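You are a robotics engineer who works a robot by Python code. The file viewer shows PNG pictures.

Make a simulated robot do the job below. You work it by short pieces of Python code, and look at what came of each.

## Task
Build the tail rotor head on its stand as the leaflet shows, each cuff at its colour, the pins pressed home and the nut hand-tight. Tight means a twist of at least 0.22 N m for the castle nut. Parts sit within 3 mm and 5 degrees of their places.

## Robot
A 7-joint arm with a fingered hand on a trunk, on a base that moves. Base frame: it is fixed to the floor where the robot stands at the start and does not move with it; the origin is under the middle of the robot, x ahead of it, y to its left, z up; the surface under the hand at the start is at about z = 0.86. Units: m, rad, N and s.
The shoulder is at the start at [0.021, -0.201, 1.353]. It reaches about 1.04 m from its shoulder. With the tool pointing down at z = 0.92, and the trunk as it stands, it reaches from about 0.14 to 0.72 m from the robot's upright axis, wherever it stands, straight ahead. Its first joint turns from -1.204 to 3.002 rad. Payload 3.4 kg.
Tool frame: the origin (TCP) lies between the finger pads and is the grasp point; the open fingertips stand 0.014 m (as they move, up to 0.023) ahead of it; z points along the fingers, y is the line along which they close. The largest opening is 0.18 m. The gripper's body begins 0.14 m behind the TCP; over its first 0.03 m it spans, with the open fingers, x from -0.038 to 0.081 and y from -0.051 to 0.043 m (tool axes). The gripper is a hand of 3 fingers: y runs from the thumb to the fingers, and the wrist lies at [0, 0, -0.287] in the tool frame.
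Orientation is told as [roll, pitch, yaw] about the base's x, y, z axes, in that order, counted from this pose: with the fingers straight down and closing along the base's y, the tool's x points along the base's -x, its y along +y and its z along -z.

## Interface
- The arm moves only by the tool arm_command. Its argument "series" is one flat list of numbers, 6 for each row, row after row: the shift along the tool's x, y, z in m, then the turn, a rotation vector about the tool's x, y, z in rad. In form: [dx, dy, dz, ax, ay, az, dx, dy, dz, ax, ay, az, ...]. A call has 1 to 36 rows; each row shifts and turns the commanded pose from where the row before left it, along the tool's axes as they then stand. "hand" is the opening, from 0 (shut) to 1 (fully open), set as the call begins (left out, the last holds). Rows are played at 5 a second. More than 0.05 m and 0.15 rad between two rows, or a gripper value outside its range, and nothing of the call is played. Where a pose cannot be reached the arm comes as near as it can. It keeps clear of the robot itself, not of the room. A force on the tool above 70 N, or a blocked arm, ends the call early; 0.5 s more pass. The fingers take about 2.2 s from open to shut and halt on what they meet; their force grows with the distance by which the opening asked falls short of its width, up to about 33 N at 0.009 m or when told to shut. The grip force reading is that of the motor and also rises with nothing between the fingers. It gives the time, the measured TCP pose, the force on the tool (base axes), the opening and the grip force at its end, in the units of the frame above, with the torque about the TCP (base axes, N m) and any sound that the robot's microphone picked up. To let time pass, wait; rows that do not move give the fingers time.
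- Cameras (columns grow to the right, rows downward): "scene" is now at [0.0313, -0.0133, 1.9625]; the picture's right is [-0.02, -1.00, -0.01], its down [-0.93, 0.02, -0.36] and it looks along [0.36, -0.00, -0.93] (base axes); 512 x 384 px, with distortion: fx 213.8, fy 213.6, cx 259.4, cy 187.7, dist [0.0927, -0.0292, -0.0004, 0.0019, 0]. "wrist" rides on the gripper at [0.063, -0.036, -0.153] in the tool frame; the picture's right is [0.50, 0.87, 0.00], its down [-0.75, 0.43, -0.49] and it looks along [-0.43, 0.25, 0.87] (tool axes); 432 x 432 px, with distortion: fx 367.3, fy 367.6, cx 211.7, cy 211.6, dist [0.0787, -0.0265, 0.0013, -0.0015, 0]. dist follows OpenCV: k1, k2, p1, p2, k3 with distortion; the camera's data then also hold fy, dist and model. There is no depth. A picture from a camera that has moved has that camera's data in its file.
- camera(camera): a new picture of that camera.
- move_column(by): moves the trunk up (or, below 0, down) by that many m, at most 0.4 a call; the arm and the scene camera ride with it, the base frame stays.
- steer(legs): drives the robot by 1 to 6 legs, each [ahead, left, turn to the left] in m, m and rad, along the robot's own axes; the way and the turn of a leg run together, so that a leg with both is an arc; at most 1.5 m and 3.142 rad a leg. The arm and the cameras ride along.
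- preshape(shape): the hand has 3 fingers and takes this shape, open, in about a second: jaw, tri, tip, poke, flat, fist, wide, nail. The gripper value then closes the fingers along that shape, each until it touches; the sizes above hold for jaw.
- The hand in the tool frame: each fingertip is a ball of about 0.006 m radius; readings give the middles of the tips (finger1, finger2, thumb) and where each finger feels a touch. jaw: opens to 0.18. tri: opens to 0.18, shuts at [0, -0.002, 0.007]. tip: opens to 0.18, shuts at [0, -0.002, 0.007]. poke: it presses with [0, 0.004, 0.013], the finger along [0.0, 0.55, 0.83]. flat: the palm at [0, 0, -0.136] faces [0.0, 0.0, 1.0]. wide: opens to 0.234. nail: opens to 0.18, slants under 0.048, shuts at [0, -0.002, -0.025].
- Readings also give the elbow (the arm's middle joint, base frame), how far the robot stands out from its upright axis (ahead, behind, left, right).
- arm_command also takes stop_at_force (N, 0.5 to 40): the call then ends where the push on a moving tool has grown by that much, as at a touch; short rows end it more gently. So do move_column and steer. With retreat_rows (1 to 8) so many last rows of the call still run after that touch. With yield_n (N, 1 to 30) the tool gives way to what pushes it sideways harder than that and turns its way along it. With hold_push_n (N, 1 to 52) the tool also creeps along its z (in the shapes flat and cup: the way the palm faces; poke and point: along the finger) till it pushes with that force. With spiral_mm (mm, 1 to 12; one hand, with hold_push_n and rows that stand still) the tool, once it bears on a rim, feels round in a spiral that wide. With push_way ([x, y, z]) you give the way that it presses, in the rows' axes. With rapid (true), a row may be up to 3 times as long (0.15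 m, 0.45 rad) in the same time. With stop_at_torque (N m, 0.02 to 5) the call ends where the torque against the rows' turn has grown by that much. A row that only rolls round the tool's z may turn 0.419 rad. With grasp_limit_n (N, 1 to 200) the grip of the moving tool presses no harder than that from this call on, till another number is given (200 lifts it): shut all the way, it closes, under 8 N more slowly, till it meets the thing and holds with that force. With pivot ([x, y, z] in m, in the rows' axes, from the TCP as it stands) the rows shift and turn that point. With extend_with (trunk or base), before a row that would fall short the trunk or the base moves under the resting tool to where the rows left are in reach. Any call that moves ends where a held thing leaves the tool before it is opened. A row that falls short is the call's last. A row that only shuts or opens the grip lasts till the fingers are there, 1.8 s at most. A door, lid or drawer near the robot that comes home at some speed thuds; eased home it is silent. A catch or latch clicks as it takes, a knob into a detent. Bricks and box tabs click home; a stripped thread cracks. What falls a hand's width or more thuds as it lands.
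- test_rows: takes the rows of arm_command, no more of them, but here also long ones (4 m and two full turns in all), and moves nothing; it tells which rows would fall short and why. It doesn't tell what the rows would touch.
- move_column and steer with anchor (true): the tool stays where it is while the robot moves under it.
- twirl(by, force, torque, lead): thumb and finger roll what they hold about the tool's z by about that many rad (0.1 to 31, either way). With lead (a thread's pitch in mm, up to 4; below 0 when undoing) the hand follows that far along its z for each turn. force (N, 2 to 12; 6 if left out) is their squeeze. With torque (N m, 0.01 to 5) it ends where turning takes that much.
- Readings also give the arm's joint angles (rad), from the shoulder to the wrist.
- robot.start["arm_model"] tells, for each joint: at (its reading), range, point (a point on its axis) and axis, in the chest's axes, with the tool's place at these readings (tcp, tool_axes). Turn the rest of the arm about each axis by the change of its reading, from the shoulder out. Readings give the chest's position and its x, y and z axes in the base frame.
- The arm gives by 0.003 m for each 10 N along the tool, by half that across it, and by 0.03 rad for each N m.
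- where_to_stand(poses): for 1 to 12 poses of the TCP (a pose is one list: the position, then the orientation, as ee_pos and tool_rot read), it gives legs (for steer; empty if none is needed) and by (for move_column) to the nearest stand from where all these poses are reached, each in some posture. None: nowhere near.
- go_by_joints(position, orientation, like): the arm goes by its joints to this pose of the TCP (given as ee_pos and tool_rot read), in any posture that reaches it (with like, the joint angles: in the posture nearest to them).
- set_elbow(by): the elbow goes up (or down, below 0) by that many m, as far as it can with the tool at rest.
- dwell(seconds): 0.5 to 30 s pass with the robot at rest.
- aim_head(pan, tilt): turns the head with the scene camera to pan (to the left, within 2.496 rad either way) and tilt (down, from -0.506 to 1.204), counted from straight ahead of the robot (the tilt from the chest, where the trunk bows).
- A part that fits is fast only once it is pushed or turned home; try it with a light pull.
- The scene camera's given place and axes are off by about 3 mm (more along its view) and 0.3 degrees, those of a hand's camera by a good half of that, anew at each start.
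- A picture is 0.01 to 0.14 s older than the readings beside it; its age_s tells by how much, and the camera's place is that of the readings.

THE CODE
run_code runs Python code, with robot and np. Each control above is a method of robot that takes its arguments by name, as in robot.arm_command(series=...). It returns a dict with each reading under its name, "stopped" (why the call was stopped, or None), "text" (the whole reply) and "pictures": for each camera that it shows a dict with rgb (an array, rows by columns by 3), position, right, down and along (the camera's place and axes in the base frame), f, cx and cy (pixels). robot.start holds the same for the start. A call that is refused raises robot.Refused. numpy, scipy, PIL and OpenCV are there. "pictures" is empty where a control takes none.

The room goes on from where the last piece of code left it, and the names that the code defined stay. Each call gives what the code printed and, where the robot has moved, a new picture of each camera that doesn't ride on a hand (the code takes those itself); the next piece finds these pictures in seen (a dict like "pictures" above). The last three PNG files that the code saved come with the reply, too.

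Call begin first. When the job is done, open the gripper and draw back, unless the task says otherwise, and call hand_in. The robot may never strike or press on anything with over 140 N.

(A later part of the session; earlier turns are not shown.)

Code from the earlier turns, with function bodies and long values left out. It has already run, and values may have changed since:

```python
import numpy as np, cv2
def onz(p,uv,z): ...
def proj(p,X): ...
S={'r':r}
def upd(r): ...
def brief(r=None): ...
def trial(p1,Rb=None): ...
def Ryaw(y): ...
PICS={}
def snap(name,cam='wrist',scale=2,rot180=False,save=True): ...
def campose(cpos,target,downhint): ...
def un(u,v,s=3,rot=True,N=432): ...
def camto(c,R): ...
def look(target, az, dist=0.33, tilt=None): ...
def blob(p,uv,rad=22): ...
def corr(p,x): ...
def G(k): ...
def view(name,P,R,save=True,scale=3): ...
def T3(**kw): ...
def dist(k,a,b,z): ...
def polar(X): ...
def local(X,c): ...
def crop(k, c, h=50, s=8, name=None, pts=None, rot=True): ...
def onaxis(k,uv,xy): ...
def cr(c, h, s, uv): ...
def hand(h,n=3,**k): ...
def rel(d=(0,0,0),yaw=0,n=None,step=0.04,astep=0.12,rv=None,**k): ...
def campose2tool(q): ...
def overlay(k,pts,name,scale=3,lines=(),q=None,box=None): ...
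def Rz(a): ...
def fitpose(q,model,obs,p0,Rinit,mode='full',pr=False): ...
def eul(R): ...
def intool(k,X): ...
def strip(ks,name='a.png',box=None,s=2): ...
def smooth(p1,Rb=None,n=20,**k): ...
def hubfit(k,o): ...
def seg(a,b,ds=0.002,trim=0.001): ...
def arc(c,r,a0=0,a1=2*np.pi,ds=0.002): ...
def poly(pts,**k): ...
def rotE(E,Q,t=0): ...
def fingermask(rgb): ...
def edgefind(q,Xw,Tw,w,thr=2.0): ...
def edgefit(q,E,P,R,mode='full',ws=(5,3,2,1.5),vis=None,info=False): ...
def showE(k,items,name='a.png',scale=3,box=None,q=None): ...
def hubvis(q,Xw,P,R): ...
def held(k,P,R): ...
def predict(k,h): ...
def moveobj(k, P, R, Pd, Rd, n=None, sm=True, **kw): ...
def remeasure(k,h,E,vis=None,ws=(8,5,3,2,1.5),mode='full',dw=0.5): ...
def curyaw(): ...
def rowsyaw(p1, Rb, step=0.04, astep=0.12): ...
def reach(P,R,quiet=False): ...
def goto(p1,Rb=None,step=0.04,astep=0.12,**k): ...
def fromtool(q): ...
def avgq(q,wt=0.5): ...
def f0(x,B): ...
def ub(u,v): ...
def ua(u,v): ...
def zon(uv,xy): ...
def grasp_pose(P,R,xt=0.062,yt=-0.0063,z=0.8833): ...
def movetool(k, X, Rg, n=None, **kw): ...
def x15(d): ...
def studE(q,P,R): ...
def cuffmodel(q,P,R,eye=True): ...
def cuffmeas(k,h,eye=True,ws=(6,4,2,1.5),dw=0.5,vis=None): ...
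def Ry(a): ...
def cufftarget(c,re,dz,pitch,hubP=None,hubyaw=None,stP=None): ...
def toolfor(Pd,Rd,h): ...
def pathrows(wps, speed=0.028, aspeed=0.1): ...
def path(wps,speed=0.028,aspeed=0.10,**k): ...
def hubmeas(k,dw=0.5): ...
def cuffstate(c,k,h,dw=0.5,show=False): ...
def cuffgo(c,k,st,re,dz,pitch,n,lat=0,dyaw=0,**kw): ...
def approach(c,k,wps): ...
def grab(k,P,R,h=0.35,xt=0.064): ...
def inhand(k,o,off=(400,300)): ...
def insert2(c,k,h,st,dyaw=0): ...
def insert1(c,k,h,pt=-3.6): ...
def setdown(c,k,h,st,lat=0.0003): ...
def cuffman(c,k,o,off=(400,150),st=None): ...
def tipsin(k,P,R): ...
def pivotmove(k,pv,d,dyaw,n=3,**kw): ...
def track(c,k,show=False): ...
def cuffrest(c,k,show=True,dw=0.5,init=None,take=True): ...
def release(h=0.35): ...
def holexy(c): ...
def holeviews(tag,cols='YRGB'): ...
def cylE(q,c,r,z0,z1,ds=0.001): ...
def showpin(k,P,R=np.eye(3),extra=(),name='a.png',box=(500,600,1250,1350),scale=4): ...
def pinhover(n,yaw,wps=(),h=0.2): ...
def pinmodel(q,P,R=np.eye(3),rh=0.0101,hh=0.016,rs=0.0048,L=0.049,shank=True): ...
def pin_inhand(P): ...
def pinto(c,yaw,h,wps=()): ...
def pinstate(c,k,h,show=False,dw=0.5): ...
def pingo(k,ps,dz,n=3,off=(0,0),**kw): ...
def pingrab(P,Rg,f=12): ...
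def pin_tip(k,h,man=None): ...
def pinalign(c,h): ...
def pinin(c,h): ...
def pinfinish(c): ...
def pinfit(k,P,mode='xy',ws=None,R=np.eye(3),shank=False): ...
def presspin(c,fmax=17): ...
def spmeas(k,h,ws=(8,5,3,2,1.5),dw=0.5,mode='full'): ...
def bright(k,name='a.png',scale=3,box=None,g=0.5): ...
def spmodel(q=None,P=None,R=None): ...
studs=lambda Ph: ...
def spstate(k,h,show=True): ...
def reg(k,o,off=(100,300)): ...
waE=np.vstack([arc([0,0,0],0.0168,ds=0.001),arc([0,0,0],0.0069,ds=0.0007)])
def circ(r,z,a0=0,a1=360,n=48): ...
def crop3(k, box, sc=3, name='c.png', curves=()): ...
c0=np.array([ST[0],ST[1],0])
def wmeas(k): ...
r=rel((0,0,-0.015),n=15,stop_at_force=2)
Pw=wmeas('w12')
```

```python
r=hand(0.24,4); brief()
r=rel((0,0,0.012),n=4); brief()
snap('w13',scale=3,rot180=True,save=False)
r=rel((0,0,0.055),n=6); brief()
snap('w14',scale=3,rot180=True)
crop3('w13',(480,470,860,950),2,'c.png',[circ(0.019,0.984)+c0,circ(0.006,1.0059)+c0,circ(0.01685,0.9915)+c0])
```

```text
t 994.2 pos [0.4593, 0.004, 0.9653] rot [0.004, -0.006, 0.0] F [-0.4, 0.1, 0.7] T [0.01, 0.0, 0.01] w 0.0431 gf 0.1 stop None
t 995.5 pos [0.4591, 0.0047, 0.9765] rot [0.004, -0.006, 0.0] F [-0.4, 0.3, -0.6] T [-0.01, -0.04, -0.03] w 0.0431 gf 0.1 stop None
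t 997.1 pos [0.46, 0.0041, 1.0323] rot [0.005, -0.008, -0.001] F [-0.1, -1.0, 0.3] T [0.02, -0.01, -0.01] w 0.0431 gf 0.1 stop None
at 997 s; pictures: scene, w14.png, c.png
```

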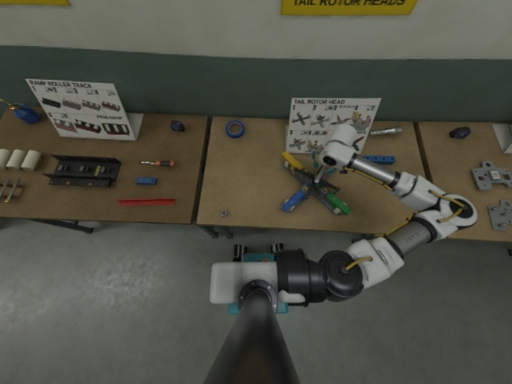

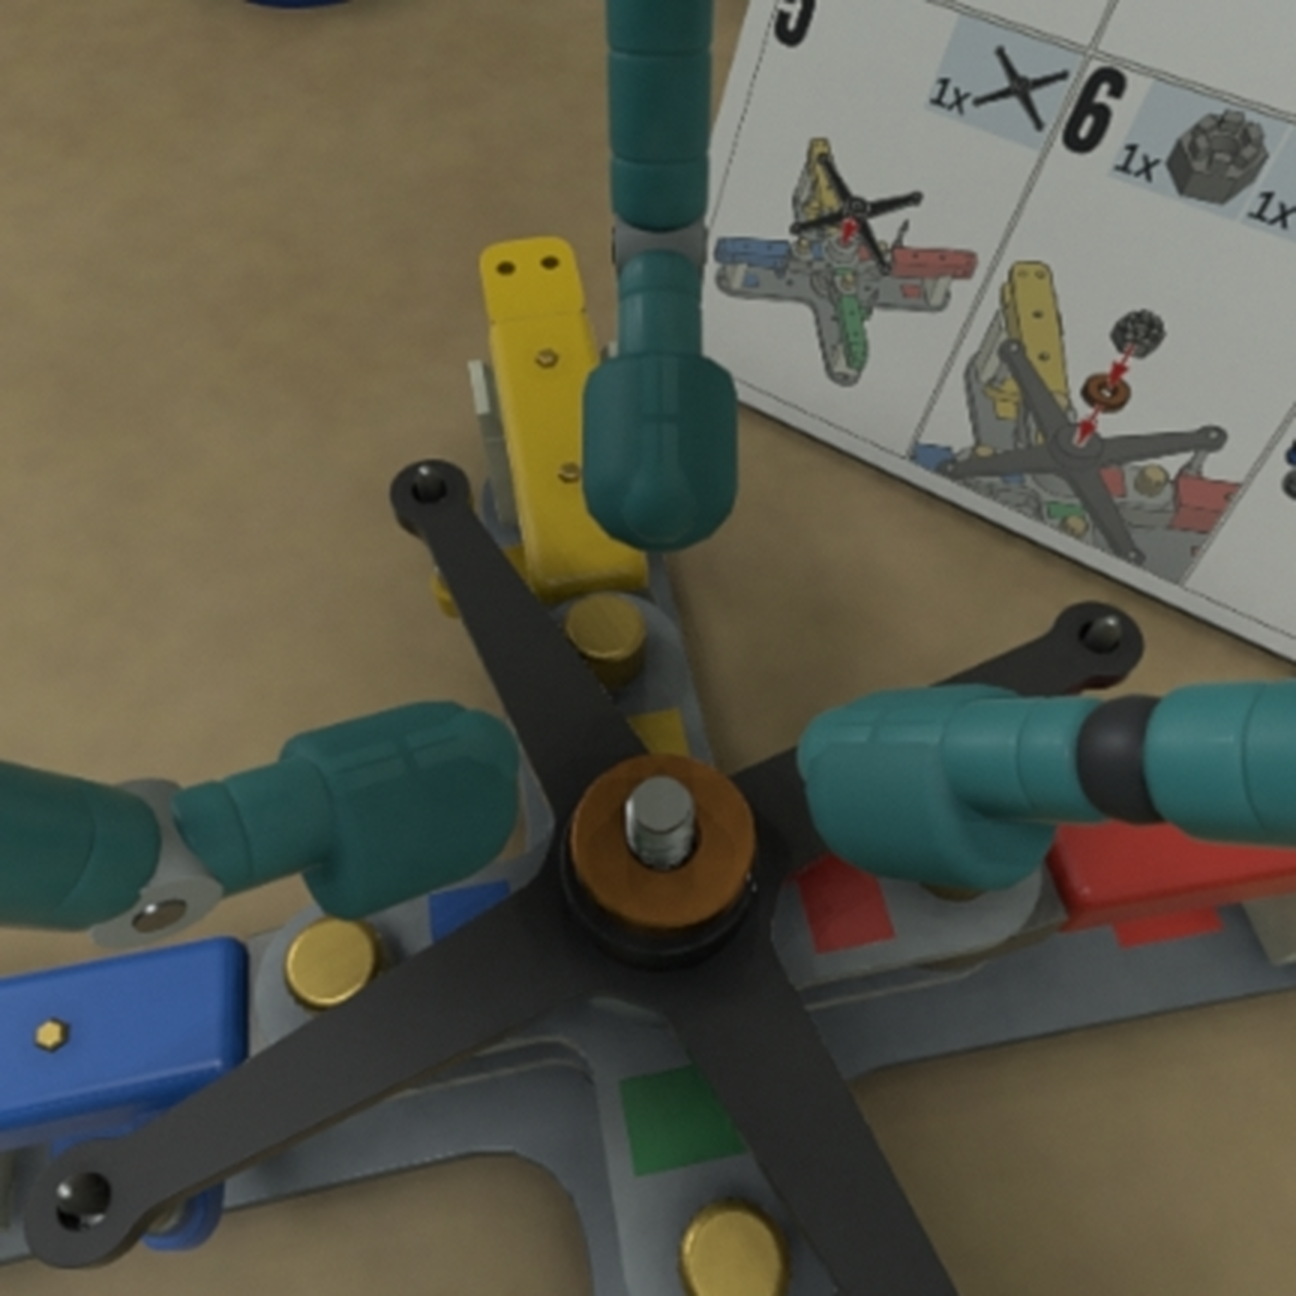

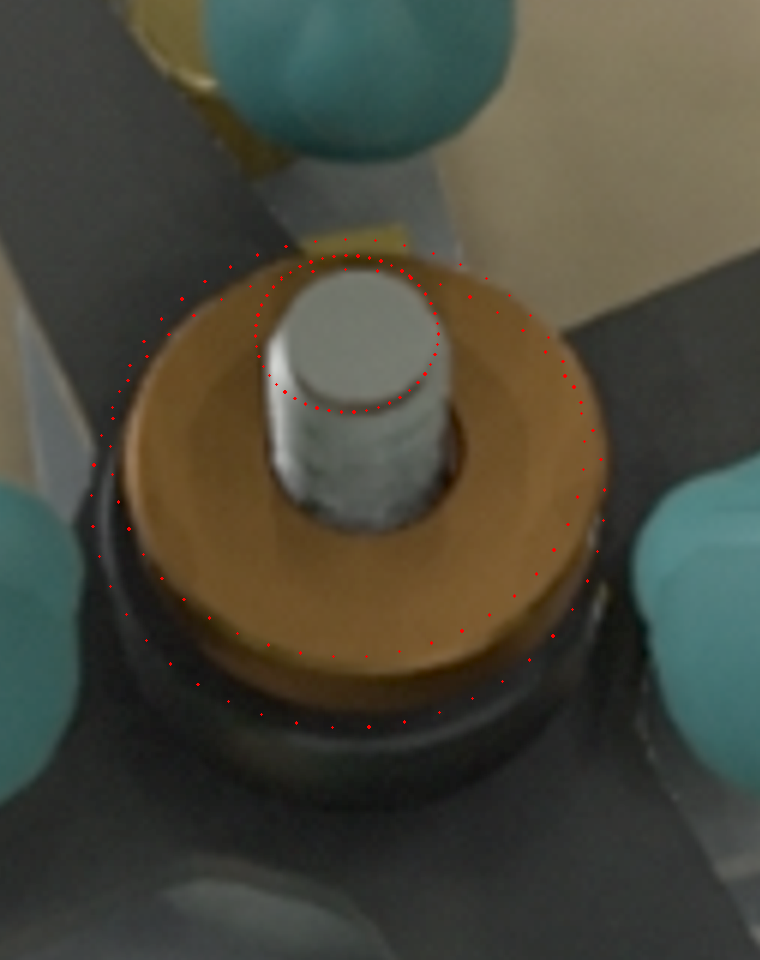

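```python
yN=np.radians(-21)
ok=path([(np.array([0.45,0.10,1.07]),Ryaw(0.0)),(np.array([0.42,0.30,1.05]),Ryaw(-0.1)),(np.array([0.3166,0.4787,0.96]),Ryaw(yN))],speed=0.028); print(ok); brief()
r=robot.preshape(shape='tip'); upd(r); brief()
r=hand(0.30,3); print(r['text'])
ok=path([(np.array([0.3166,0.4787,0.91]),Ryaw(yN))],speed=0.015); brief()
snap('n0',scale=3,rot180=True)
```

```text
True
t 1002.3 pos [0.3163, 0.4774, 0.9598] rot [0.001, 0.001, -0.366] F [-0.3, 0.1, -0.1] T [-0.03, 0.01, 0.02] w 0.0431 gf 0.1 stop None
t 1003.2 pos [0.3162, 0.4774, 0.9599] rot [0.001, 0.001, -0.366] F [-0.5, 0.9, -0.6] T [0.0, 0.01, -0.01] w 0.1793 gf 0.2 stop None
t: 1005.6
ee_pos: [0.3162, 0.4775, 0.9599]
tool_rot: [0.001, 0.001, -0.366]
force: [0.5, -0.1, 0.8]
mean force: [-0.13, -0.16, 0.13]
ft_torque: [-0.02, 0.04, -0.01]
grip_width: 0.0528
gripper_force: 0.0
shape: tip
fingertips: [[0.0286, 0.0157, 0.007], [-0.0281, 0.0167, 0.0066], [-0.0002, -0.0334, 0.0073]]
joint angles: [1.26, 0.045, -1.651, 2.084, 1.25, -1.646, 0.831]
elbow: [0.3849, 0.1159, 1.2327]
joints allow a turn about the tool's z of: [2.269, -3.84]
trunk travel left (down, up): [-0.46, 0.082]
robot x, y, heading: [-0.0051, 0.3074, -0.0]
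stands out: [0.472, 0.275, 0.26, 0.269]
chest position: [0.0032, 0.3045, 1.3526]
chest axes: [[1.0, -0.0042, -0.0063], [0.0042, 1.0, 0.0014], [0.0063, -0.0014, 1.0]]
head pan, tilt: [-0.016, 1.201]
t 1007.9 pos [0.3145, 0.4794, 0.9093] rot [0.001, 0.001, -0.366] F [0.0, -0.2, -0.4] T [-0.01, 0.01, -0.02] w 0.0531 gf 0.1 stop None
at 1008 s; pictures: scene, n0.png
```

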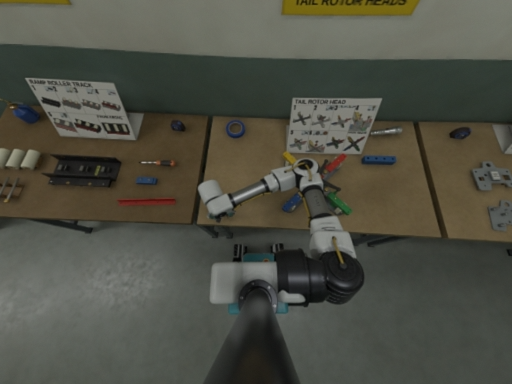

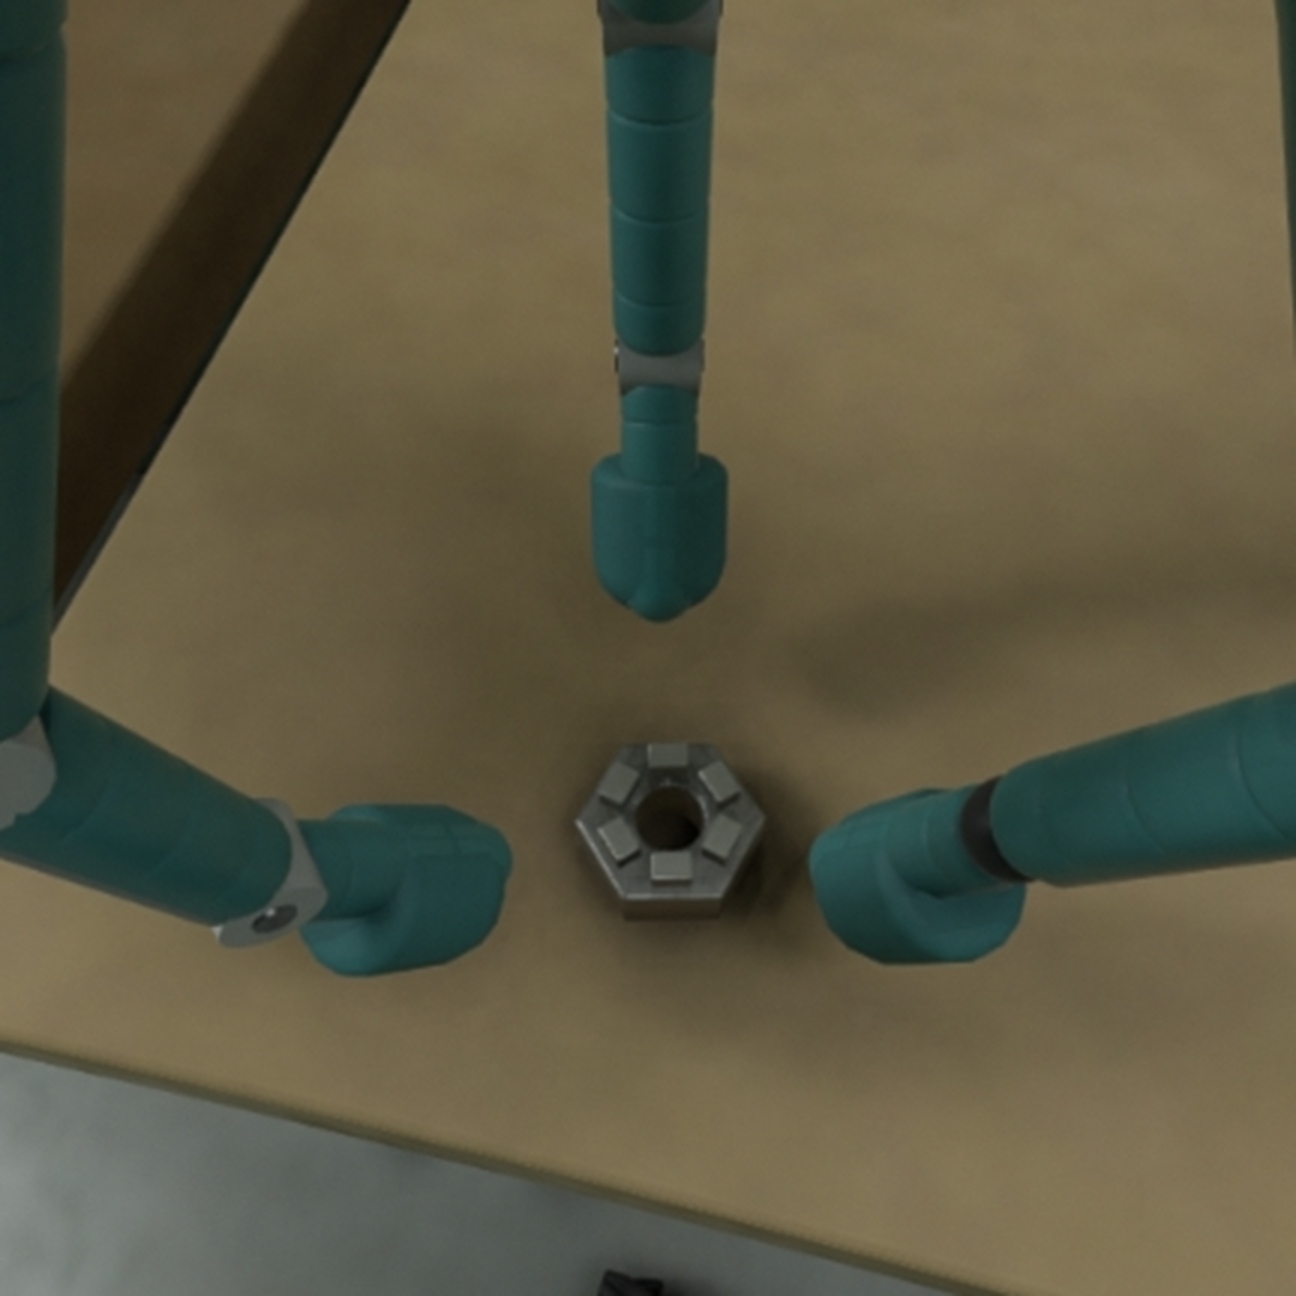

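```python
cs0=[(621,743),(716,743),(766,822),(721,900),(622,901),(575,823)]
q=G('n0')
X=np.array([onz(q,un(*c),0.873) for c in cs0]); C=X.mean(0); print(C, np.linalg.norm(X-C,axis=1), np.degrees(np.arctan2(X[:,1]-C[1],X[:,0]-C[0])))
print(intool('n0',C))
pt,Rt=campose2tool(PICS['n0'])[:2]; print(pt)
d=C-pt; r=rel((d[0],d[1],-0.026),n=8,stop_at_force=3); brief()
snap('n1',scale=3,rot180=True,save=False)
crop3('n1',(480,620,860,960),3,'c.png',[X])
```

```text
[0.3149 0.4784 0.873 ] [0.0181 0.0178 0.0175 0.0174 0.0174 0.0174] [  39.758   -20.7701  -82.3739 -140.3304  159.3186  100.8172]
[-0.002  -0.0006  0.036 ]
[0.3133 0.4796 0.909 ]
t 1009.9 pos [0.3162, 0.4789, 0.8835] rot [0.0, 0.002, -0.364] F [0.2, -0.2, 0.1] T [-0.02, 0.01, -0.02] w 0.0531 gf 0.1 stop None
at 1010 s; pictures: scene, c.png
```

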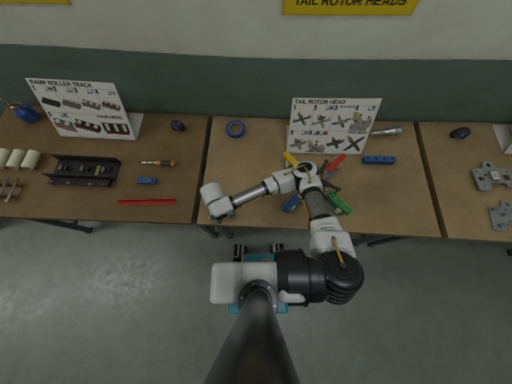

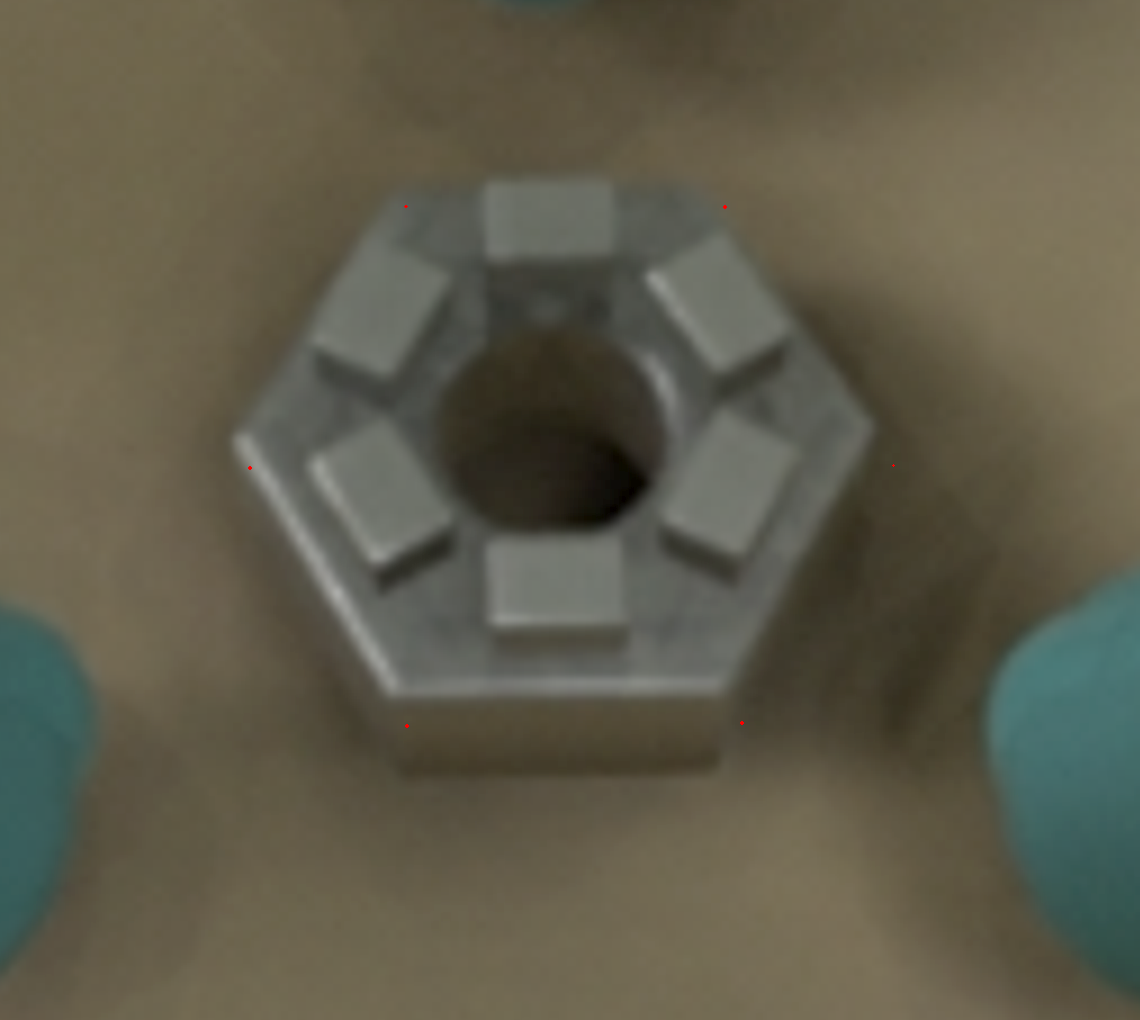

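```python
from scipy.optimize import least_squares
def c2p(pts,box,sc): return [un(box[0]+x/sc,box[1]+y/sc) for x,y in pts]
pts=c2p([(402,186),(698,184),(875,430),(727,694),(393,698),(234,440)],(480,620),3)
bot=c2p([(718,770),(398,773)],(480,620),3)
q=G('n1')
def hexp(c,yaw,Rr,dz=0): 
    a_=yaw-np.radians(60)*np.arange(6); return np.c_[c[0]+Rr*np.cos(a_),c[1]+Rr*np.sin(a_),np.full(6,c[2]+dz)]
for Rr in (0.0173,0.0175):
    def res(x):
        H=hexp(x[:3],x[3],Rr); B=hexp(x[:3],x[3],Rr,-x[4])[3:5]
        return np.r_[np.ravel([np.ravel(proj(q,h))[:2]-np.array(p_) for h,p_ in zip(H,pts)]),np.ravel([np.ravel(proj(q,h))[:2]-np.array(p_) for h,p_ in zip(B,bot)])]
    s_=least_squares(res,[0.315,0.478,0.873,0.68,0.012],x_scale=[1e-3,1e-3,1e-3,0.01,1e-3]); print(Rr,s_.x,np.degrees(s_.x[3]),np.abs(s_.fun).max(),intool('n1',s_.x[:3]))
print(campose2tool(PICS['n1'])[0])
```

```text
0.0173 [0.3155 0.4793 0.8747 0.6944 0.0119] 39.78412223043396 0.6098672766921993 [-0.0009  0.0001  0.0096]
0.0175 [0.3164 0.4794 0.8728 0.6944 0.012 ] 39.784122212144105 0.6098672656380302 [-0.0016  0.0005  0.0115]
[0.3147 0.4796 0.8843]
at 1010 s; pictures: none, as the robot has not moved
```

```python
r=rel((0.0007,-0.0003,0),n=2); r=hand(0.22,3); brief()
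r=rel((0,0,-0.016),n=16,stop_at_force=2.5); print(r['text'])
snap('n2',scale=3,rot180=True,save=False)
crop3('n2',(480,560,860,900),3,'c.png')
```

```text
t 1011.7 pos [0.316, 0.4779, 0.8847] rot [-0.001, 0.002, -0.368] F [1.3, 0.7, 0.5] T [-0.04, 0.01, -0.01] w 0.0382 gf 0.0 stop None
t: 1014.7
ee_pos: [0.3165, 0.4772, 0.8754]
tool_rot: [-0.001, 0.002, -0.368]
force: [0.0, -0.1, 0.7]
ft_torque: [0.04, 0.01, 0.0]
grip_width: 0.0401
gripper_force: 0.1
shape: tip
fingertips: [[0.0231, 0.013, 0.0076], [-0.0228, 0.0126, 0.0073], [0.0, -0.026, 0.0074]]
joint angles: [1.154, 0.047, -1.784, 1.979, 1.093, -1.539, 0.777]
elbow: [0.3659, 0.1196, 1.1897]
joints allow a turn about the tool's z of: [2.618, -3.84]
trunk travel left (down, up): [-0.459, 0.083]
robot x, y, heading: [-0.0051, 0.3074, -0.0]
stands out: [0.456, 0.275, 0.26, 0.269]
chest position: [0.0031, 0.3045, 1.3526]
chest axes: [[1.0, -0.0042, -0.0062], [0.0042, 1.0, 0.0014], [0.0062, -0.0014, 1.0]]
head pan, tilt: [-0.016, 1.201]
stopped in row 13: the force on the tool changed by as much as was asked; the commanded pose now lies on the row's line, as far along as the tool got
at 1015 s; pictures: scene, c.png
```

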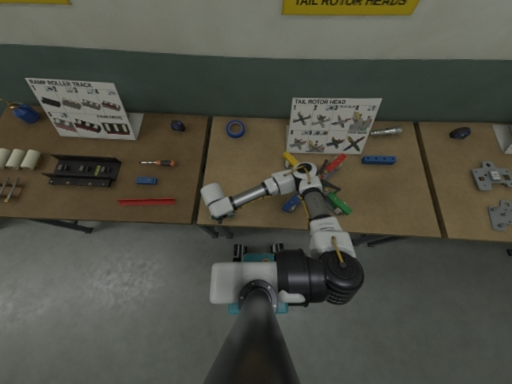

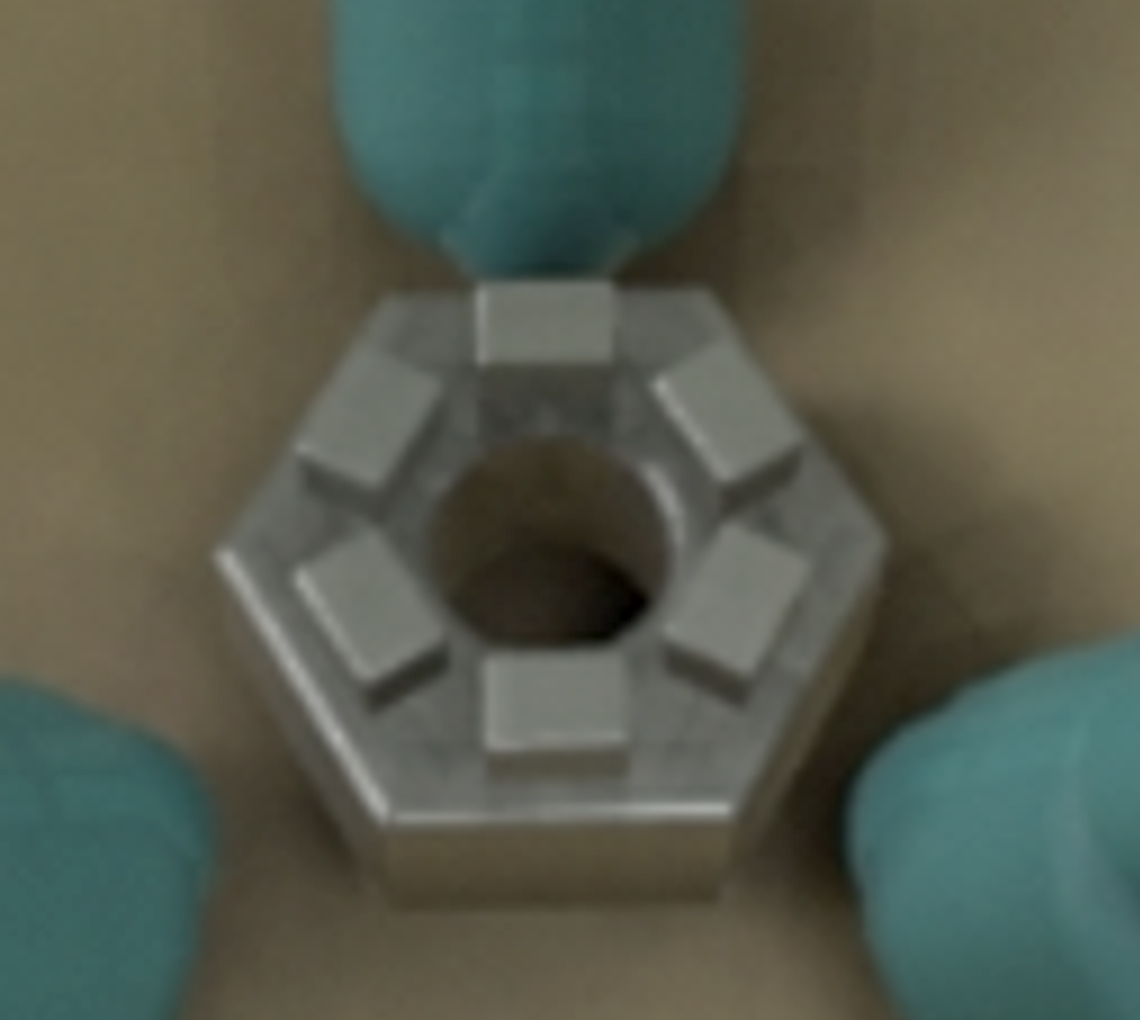

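```python
r=rel((0,0,0.0006),n=2); brief()
r=robot.arm_command(series=[0]*6*6,hand=0.0,grasp_limit_n=12); upd(r); print(r['text'])
snap('n3',scale=3,rot180=True,save=False)
r=rel((0,0,0.012),n=6); brief(); print(r.get('touch'))
r=robot.dwell(seconds=4); upd(r); print(r['text'])
snap('n4',scale=3,rot180=True,save=False)
crop3('n3',(480,560,860,900),3,'b.png')
crop3('n4',(480,560,860,900),3,'c.png')
```

```text
t 1015.2 pos [0.3166, 0.4772, 0.8755] rot [-0.001, 0.002, -0.368] F [0.4, 0.4, -0.4] T [0.06, 0.02, -0.04] w 0.0401 gf 0.2 stop None
t: 1017.0
ee_pos: [0.3167, 0.4773, 0.8758]
tool_rot: [-0.001, 0.002, -0.368]
force: [0.6, -0.3, -0.5]
mean force: [0.06, 0.14, 0.31]
ft_torque: [0.01, -0.01, 0.01]
grip_width: 0.0281
gripper_force: 8.5
shape: tip
fingertips: [[0.016, 0.0093, 0.0069], [-0.0171, 0.0104, 0.007], [-0.0002, -0.0191, 0.0062]]
touch: [[0.0123, 0.0073, 0.007], [-0.0137, 0.0078, 0.007], [-0.0003, -0.0146, 0.0063]]
joint angles: [1.154, 0.047, -1.784, 1.979, 1.094, -1.539, 0.777]
elbow: [0.3683, 0.1168, 1.1891]
joints allow a turn about the tool's z of: [2.618, -3.84]
trunk travel left (down, up): [-0.459, 0.083]
robot x, y, heading: [-0.0051, 0.3074, -0.0]
stands out: [0.456, 0.275, 0.26, 0.269]
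chest position: [0.0032, 0.3046, 1.3526]
chest axes: [[1.0, -0.0042, -0.0063], [0.0042, 1.0, 0.0013], [0.0063, -0.0014, 1.0]]
head pan, tilt: [-0.016, 1.201]
t 1018.7 pos [0.3174, 0.4792, 0.889] rot [-0.001, 0.001, -0.366] F [0.0, -0.2, -0.6] T [0.0, 0.02, 0.01] w 0.0281 gf 12.3 stop None
[[0.0121, 0.0075, 0.0064], [-0.0143, 0.0083, 0.0069], [-0.0009, -0.0152, 0.0056]]
t: 1022.7
ee_pos: [0.3172, 0.4793, 0.8889]
tool_rot: [0.0, 0.002, -0.366]
force: [-0.4, 0.1, -1.7]
mean force: [-0.02, 0.03, -0.72]
ft_torque: [0.0, -0.01, 0.02]
grip_width: 0.0281
gripper_force: 12.1
shape: tip
fingertips: [[0.0146, 0.0089, 0.0077], [-0.0174, 0.0095, 0.007], [-0.0002, -0.0191, 0.0062]]
touch: [[0.0109, 0.0074, 0.0073], [-0.0139, 0.0085, 0.0078], [-0.0001, -0.0151, 0.0055]]
joint angles: [1.168, 0.049, -1.765, 1.995, 1.114, -1.557, 0.782]
elbow: [0.3716, 0.12, 1.1952]
trunk travel left (down, up): [-0.459, 0.083]
robot x, y, heading: [-0.0051, 0.3074, -0.0]
stands out: [0.458, 0.275, 0.26, 0.269]
chest position: [0.0032, 0.3046, 1.3526]
chest axes: [[1.0, -0.0042, -0.0063], [0.0042, 1.0, 0.0013], [0.0063, -0.0014, 1.0]]
head pan, tilt: [-0.016, 1.201]
at 1023 s; pictures: scene, b.png, c.png
```

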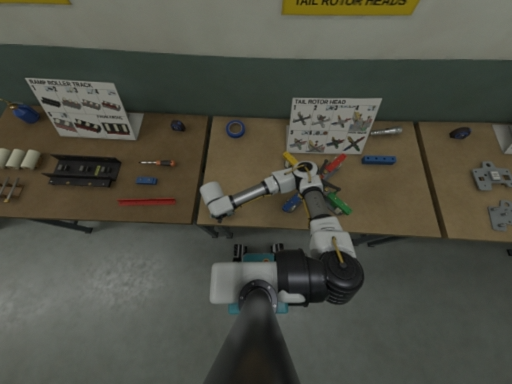

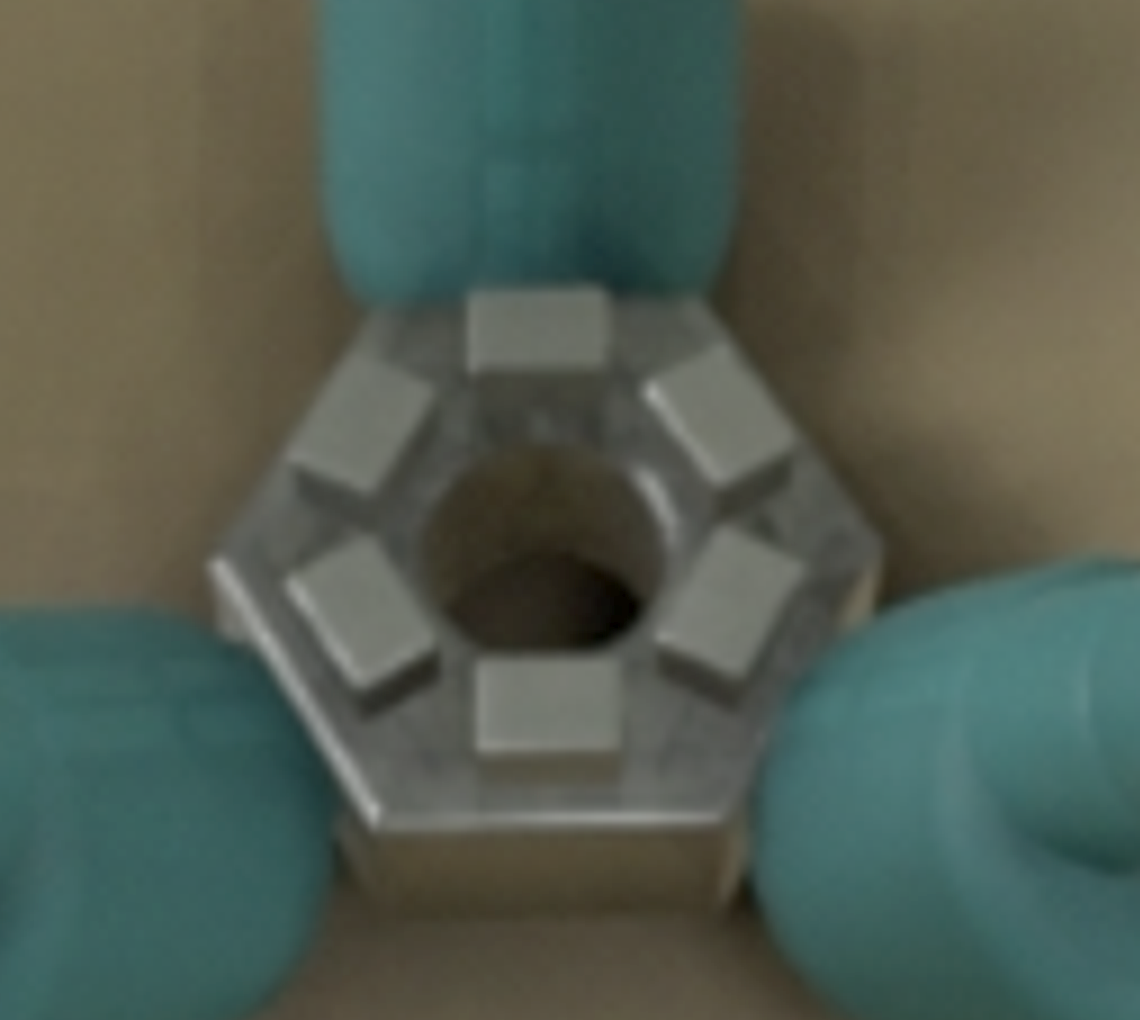

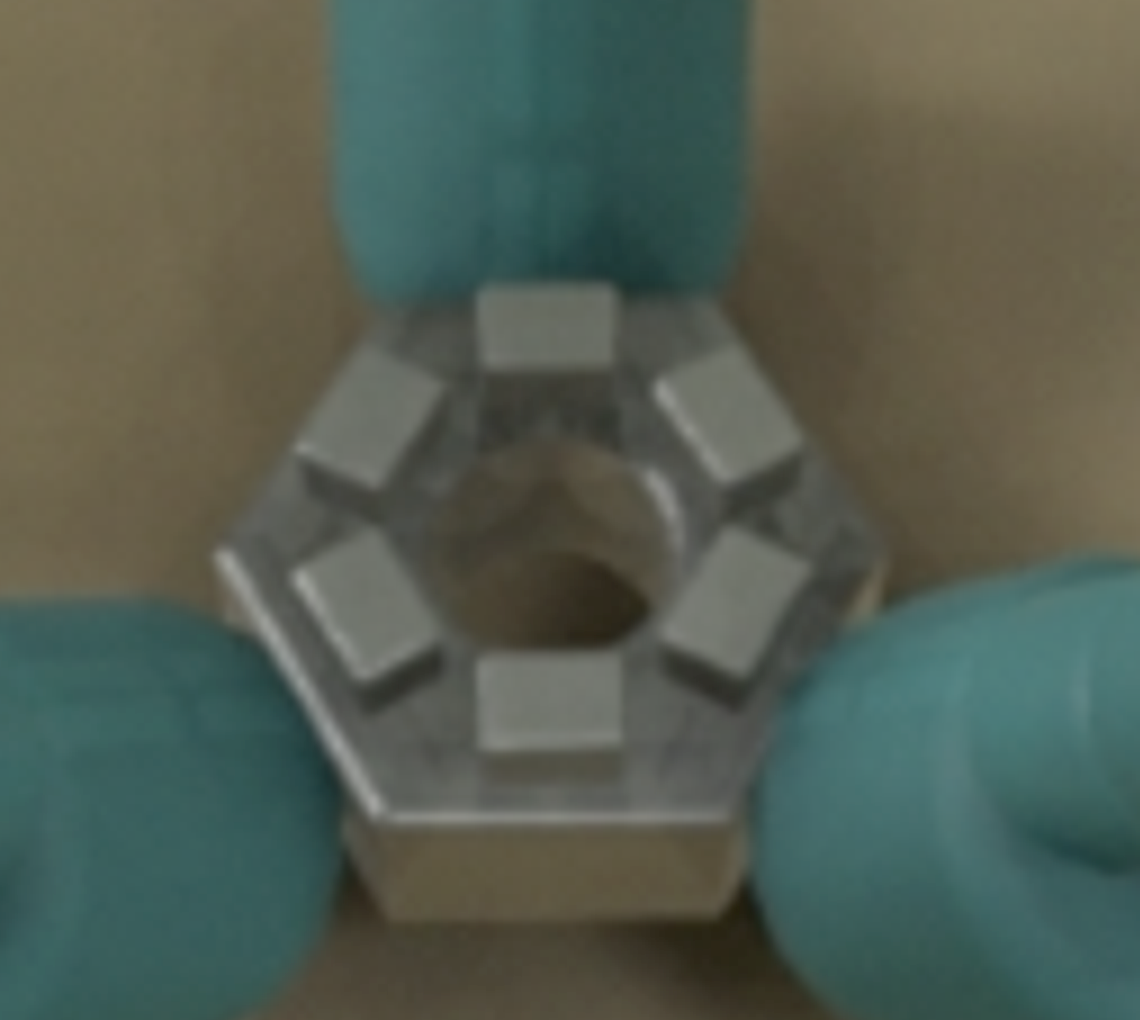

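```python
def nutfit(k,pts,bot,box,sc,Rr=0.01732,yaw0=None):
    q=G(k); pts=c2p(pts,box,sc); bot=c2p(bot,box,sc); pt,Rt=campose2tool(PICS[k])[:2]
    def res(x):
        H=hexp(x[:3],x[3],Rr); B=hexp(x[:3],x[3],Rr,-0.012)[3:3+len(bot)]
        return np.r_[np.ravel([np.ravel(proj(q,h))[:2]-np.array(p_) for h,p_ in zip(H,pts)]),np.ravel([np.ravel(proj(q,h))[:2]-np.array(p_) for h,p_ in zip(B,bot)])]
    y0=np.arctan2(Rt[1,1],Rt[0,1])-np.pi/2+np.radians(60) if yaw0 is None else yaw0
    s_=least_squares(res,np.r_[pt,y0],x_scale=[1e-3,1e-3,1e-3,0.01]); print(s_.x,np.degrees(s_.x[3]),np.abs(s_.fun).max(),intool(k,s_.x[:3])); return s_.x
xN=nutfit('n4',[(385,298),(713,298),(888,557),(732,823),(383,822),(216,553)],[(720,918),(388,920)],(480,560),3)
NH=intool('n4',xN[:3])
ok=path([(np.array([0.33,0.47,0.96]),Ryaw(yN)),(np.array([0.43,0.30,1.05]),Ryaw(-0.1)),(np.array([0.45,0.12,1.07]),Ryaw(0.0)),(np.array([0.4598,0.005,1.065]),Ryaw(0.0))],speed=0.02); print(ok); brief()
print(S['r']['text'])
snap('n5',scale=3,rot180=True)
```

```text
[0.3177 0.4782 0.8864 0.6862] 39.315210618177204 1.0509630881841474 [ 0.0001 -0.0003 -0.0001]
True
t 1030.5 pos [0.4602, 0.004, 1.0629] rot [-0.002, -0.002, 0.003] F [0.3, -1.1, -0.7] T [0.0, 0.01, 0.0] w 0.0276 gf 12.5 stop None
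t: 1030.5
ee_pos: [0.4602, 0.004, 1.0629]
tool_rot: [-0.002, -0.002, 0.003]
force: [0.3, -1.1, -0.7]
ft_torque: [0.0, 0.01, 0.0]
grip_width: 0.0276
gripper_force: 12.5
shape: tip
fingertips: [[0.015, 0.0078, 0.0075], [-0.0174, 0.0095, 0.007], [-0.0008, -0.0197, 0.0065]]
touch: [[0.0117, 0.006, 0.0065], [-0.014, 0.0067, 0.0073], [0.0001, -0.0166, 0.0076]]
joint angles: [1.37, 1.187, -1.358, 2.222, 1.52, -1.639, -0.553]
elbow: [0.1893, -0.2412, 1.3302]
joints allow a turn about the tool's z of: [3.491, -2.443]
trunk travel left (down, up): [-0.459, 0.083]
robot x, y, heading: [-0.0051, 0.3074, -0.0]
stands out: [0.527, 0.278, 0.26, 0.627]
chest position: [0.002, 0.2992, 1.3594]
chest axes: [[1.0, -0.0042, -0.0055], [0.0042, 1.0, 0.0053], [0.0055, -0.0053, 1.0]]
head pan, tilt: [-0.016, 1.201]
at 1031 s; pictures: scene, n5.png
```

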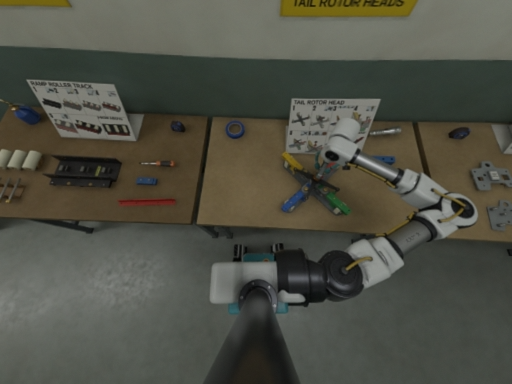

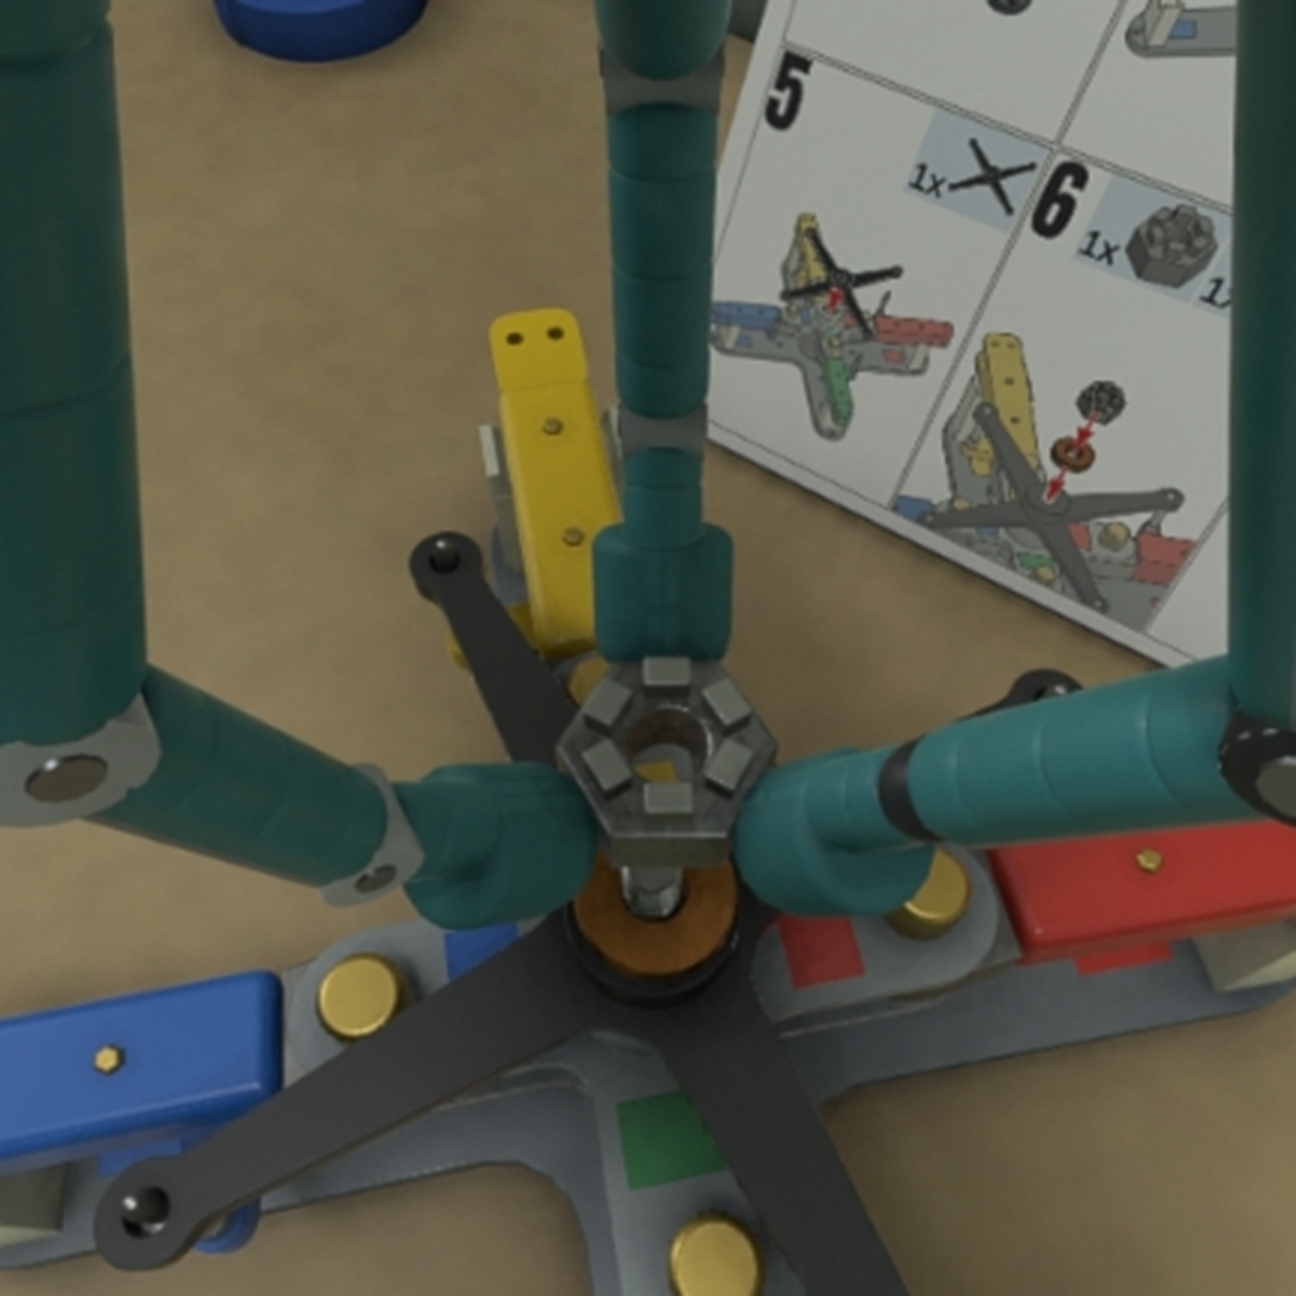

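```python
r=rel((-0.0007,0.0015,-0.012),n=5); brief()
snap('m0',scale=3,rot180=True,save=False)
def roll(a,step=0.2,**k):
    n=max(1,int(np.ceil(abs(a)/step))); rows=np.zeros((n,6)); rows[:,5]=a/n
    r=robot.arm_command(series=[float(v) for v in rows.ravel()],**k); upd(r); return r
r=roll(-1.1); brief(); print(r['joint angles'] if 'joint angles' in r else [k for k in r.keys()])
snap('m1',scale=3,rot180=True,save=False)
r=roll(-1.1); brief(); print(r['text'])
snap('m2',scale=3,rot180=True,save=False)
for k,nm_ in (('m0','a.png'),('m1','b.png'),('m2','c.png')):
    crop3(k,(500,640,830,1020),3,nm_,[circ(0.019,0.984)+c0,circ(0.006,0.9915)+c0,circ(0.01685,0.9915)+c0])
```

```text
t 1032.7 pos [0.4609, 0.0056, 1.0511] rot [-0.002, 0.0, 0.003] F [0.3, -0.7, -0.2] T [0.01, -0.02, 0.02] w 0.0276 gf 12.0 stop None
t 1034.7 pos [0.4609, 0.0052, 1.0509] rot [-0.001, 0.0, 1.103] F [-0.2, -0.4, -1.5] T [0.01, -0.02, 0.01] w 0.0276 gf 12.3 stop None
[1.346, 1.185, -1.37, 2.222, 1.491, -1.616, -1.653]
t 1036.6 pos [0.4606, 0.0056, 1.0507] rot [-0.003, -0.003, 2.207] F [-0.9, -0.8, -0.8] T [0.03, 0.02, 0.01] w 0.0286 gf 12.6 stop None
t: 1036.6
ee_pos: [0.4606, 0.0056, 1.0507]
tool_rot: [-0.003, -0.003, 2.207]
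force: [-0.9, -0.8, -0.8]
ft_torque: [0.03, 0.02, 0.01]
grip_width: 0.0286
gripper_force: 12.6
shape: tip
fingertips: [[0.0151, 0.0095, 0.0069], [-0.0174, 0.0095, 0.007], [-0.0005, -0.0181, 0.0053]]
touch: [[0.0127, 0.0074, 0.007], [-0.0137, 0.0074, 0.0068], [0.0004, -0.0156, 0.0053]]
joint angles: [1.384, 1.189, -1.401, 2.224, 1.506, -1.609, -2.754]
elbow: [0.1855, -0.2401, 1.3325]
joints allow a turn about the tool's z of: [5.76, -0.175]
trunk travel left (down, up): [-0.465, 0.078]
robot x, y, heading: [-0.0051, 0.3074, -0.0]
stands out: [0.556, 0.278, 0.26, 0.627]
chest position: [0.0019, 0.3002, 1.3573]
chest axes: [[1.0, -0.0041, -0.0056], [0.0042, 1.0, 0.0053], [0.0056, -0.0053, 1.0]]
head pan, tilt: [-0.016, 1.201]
at 1037 s; pictures: scene, a.png, b.png, c.png
```

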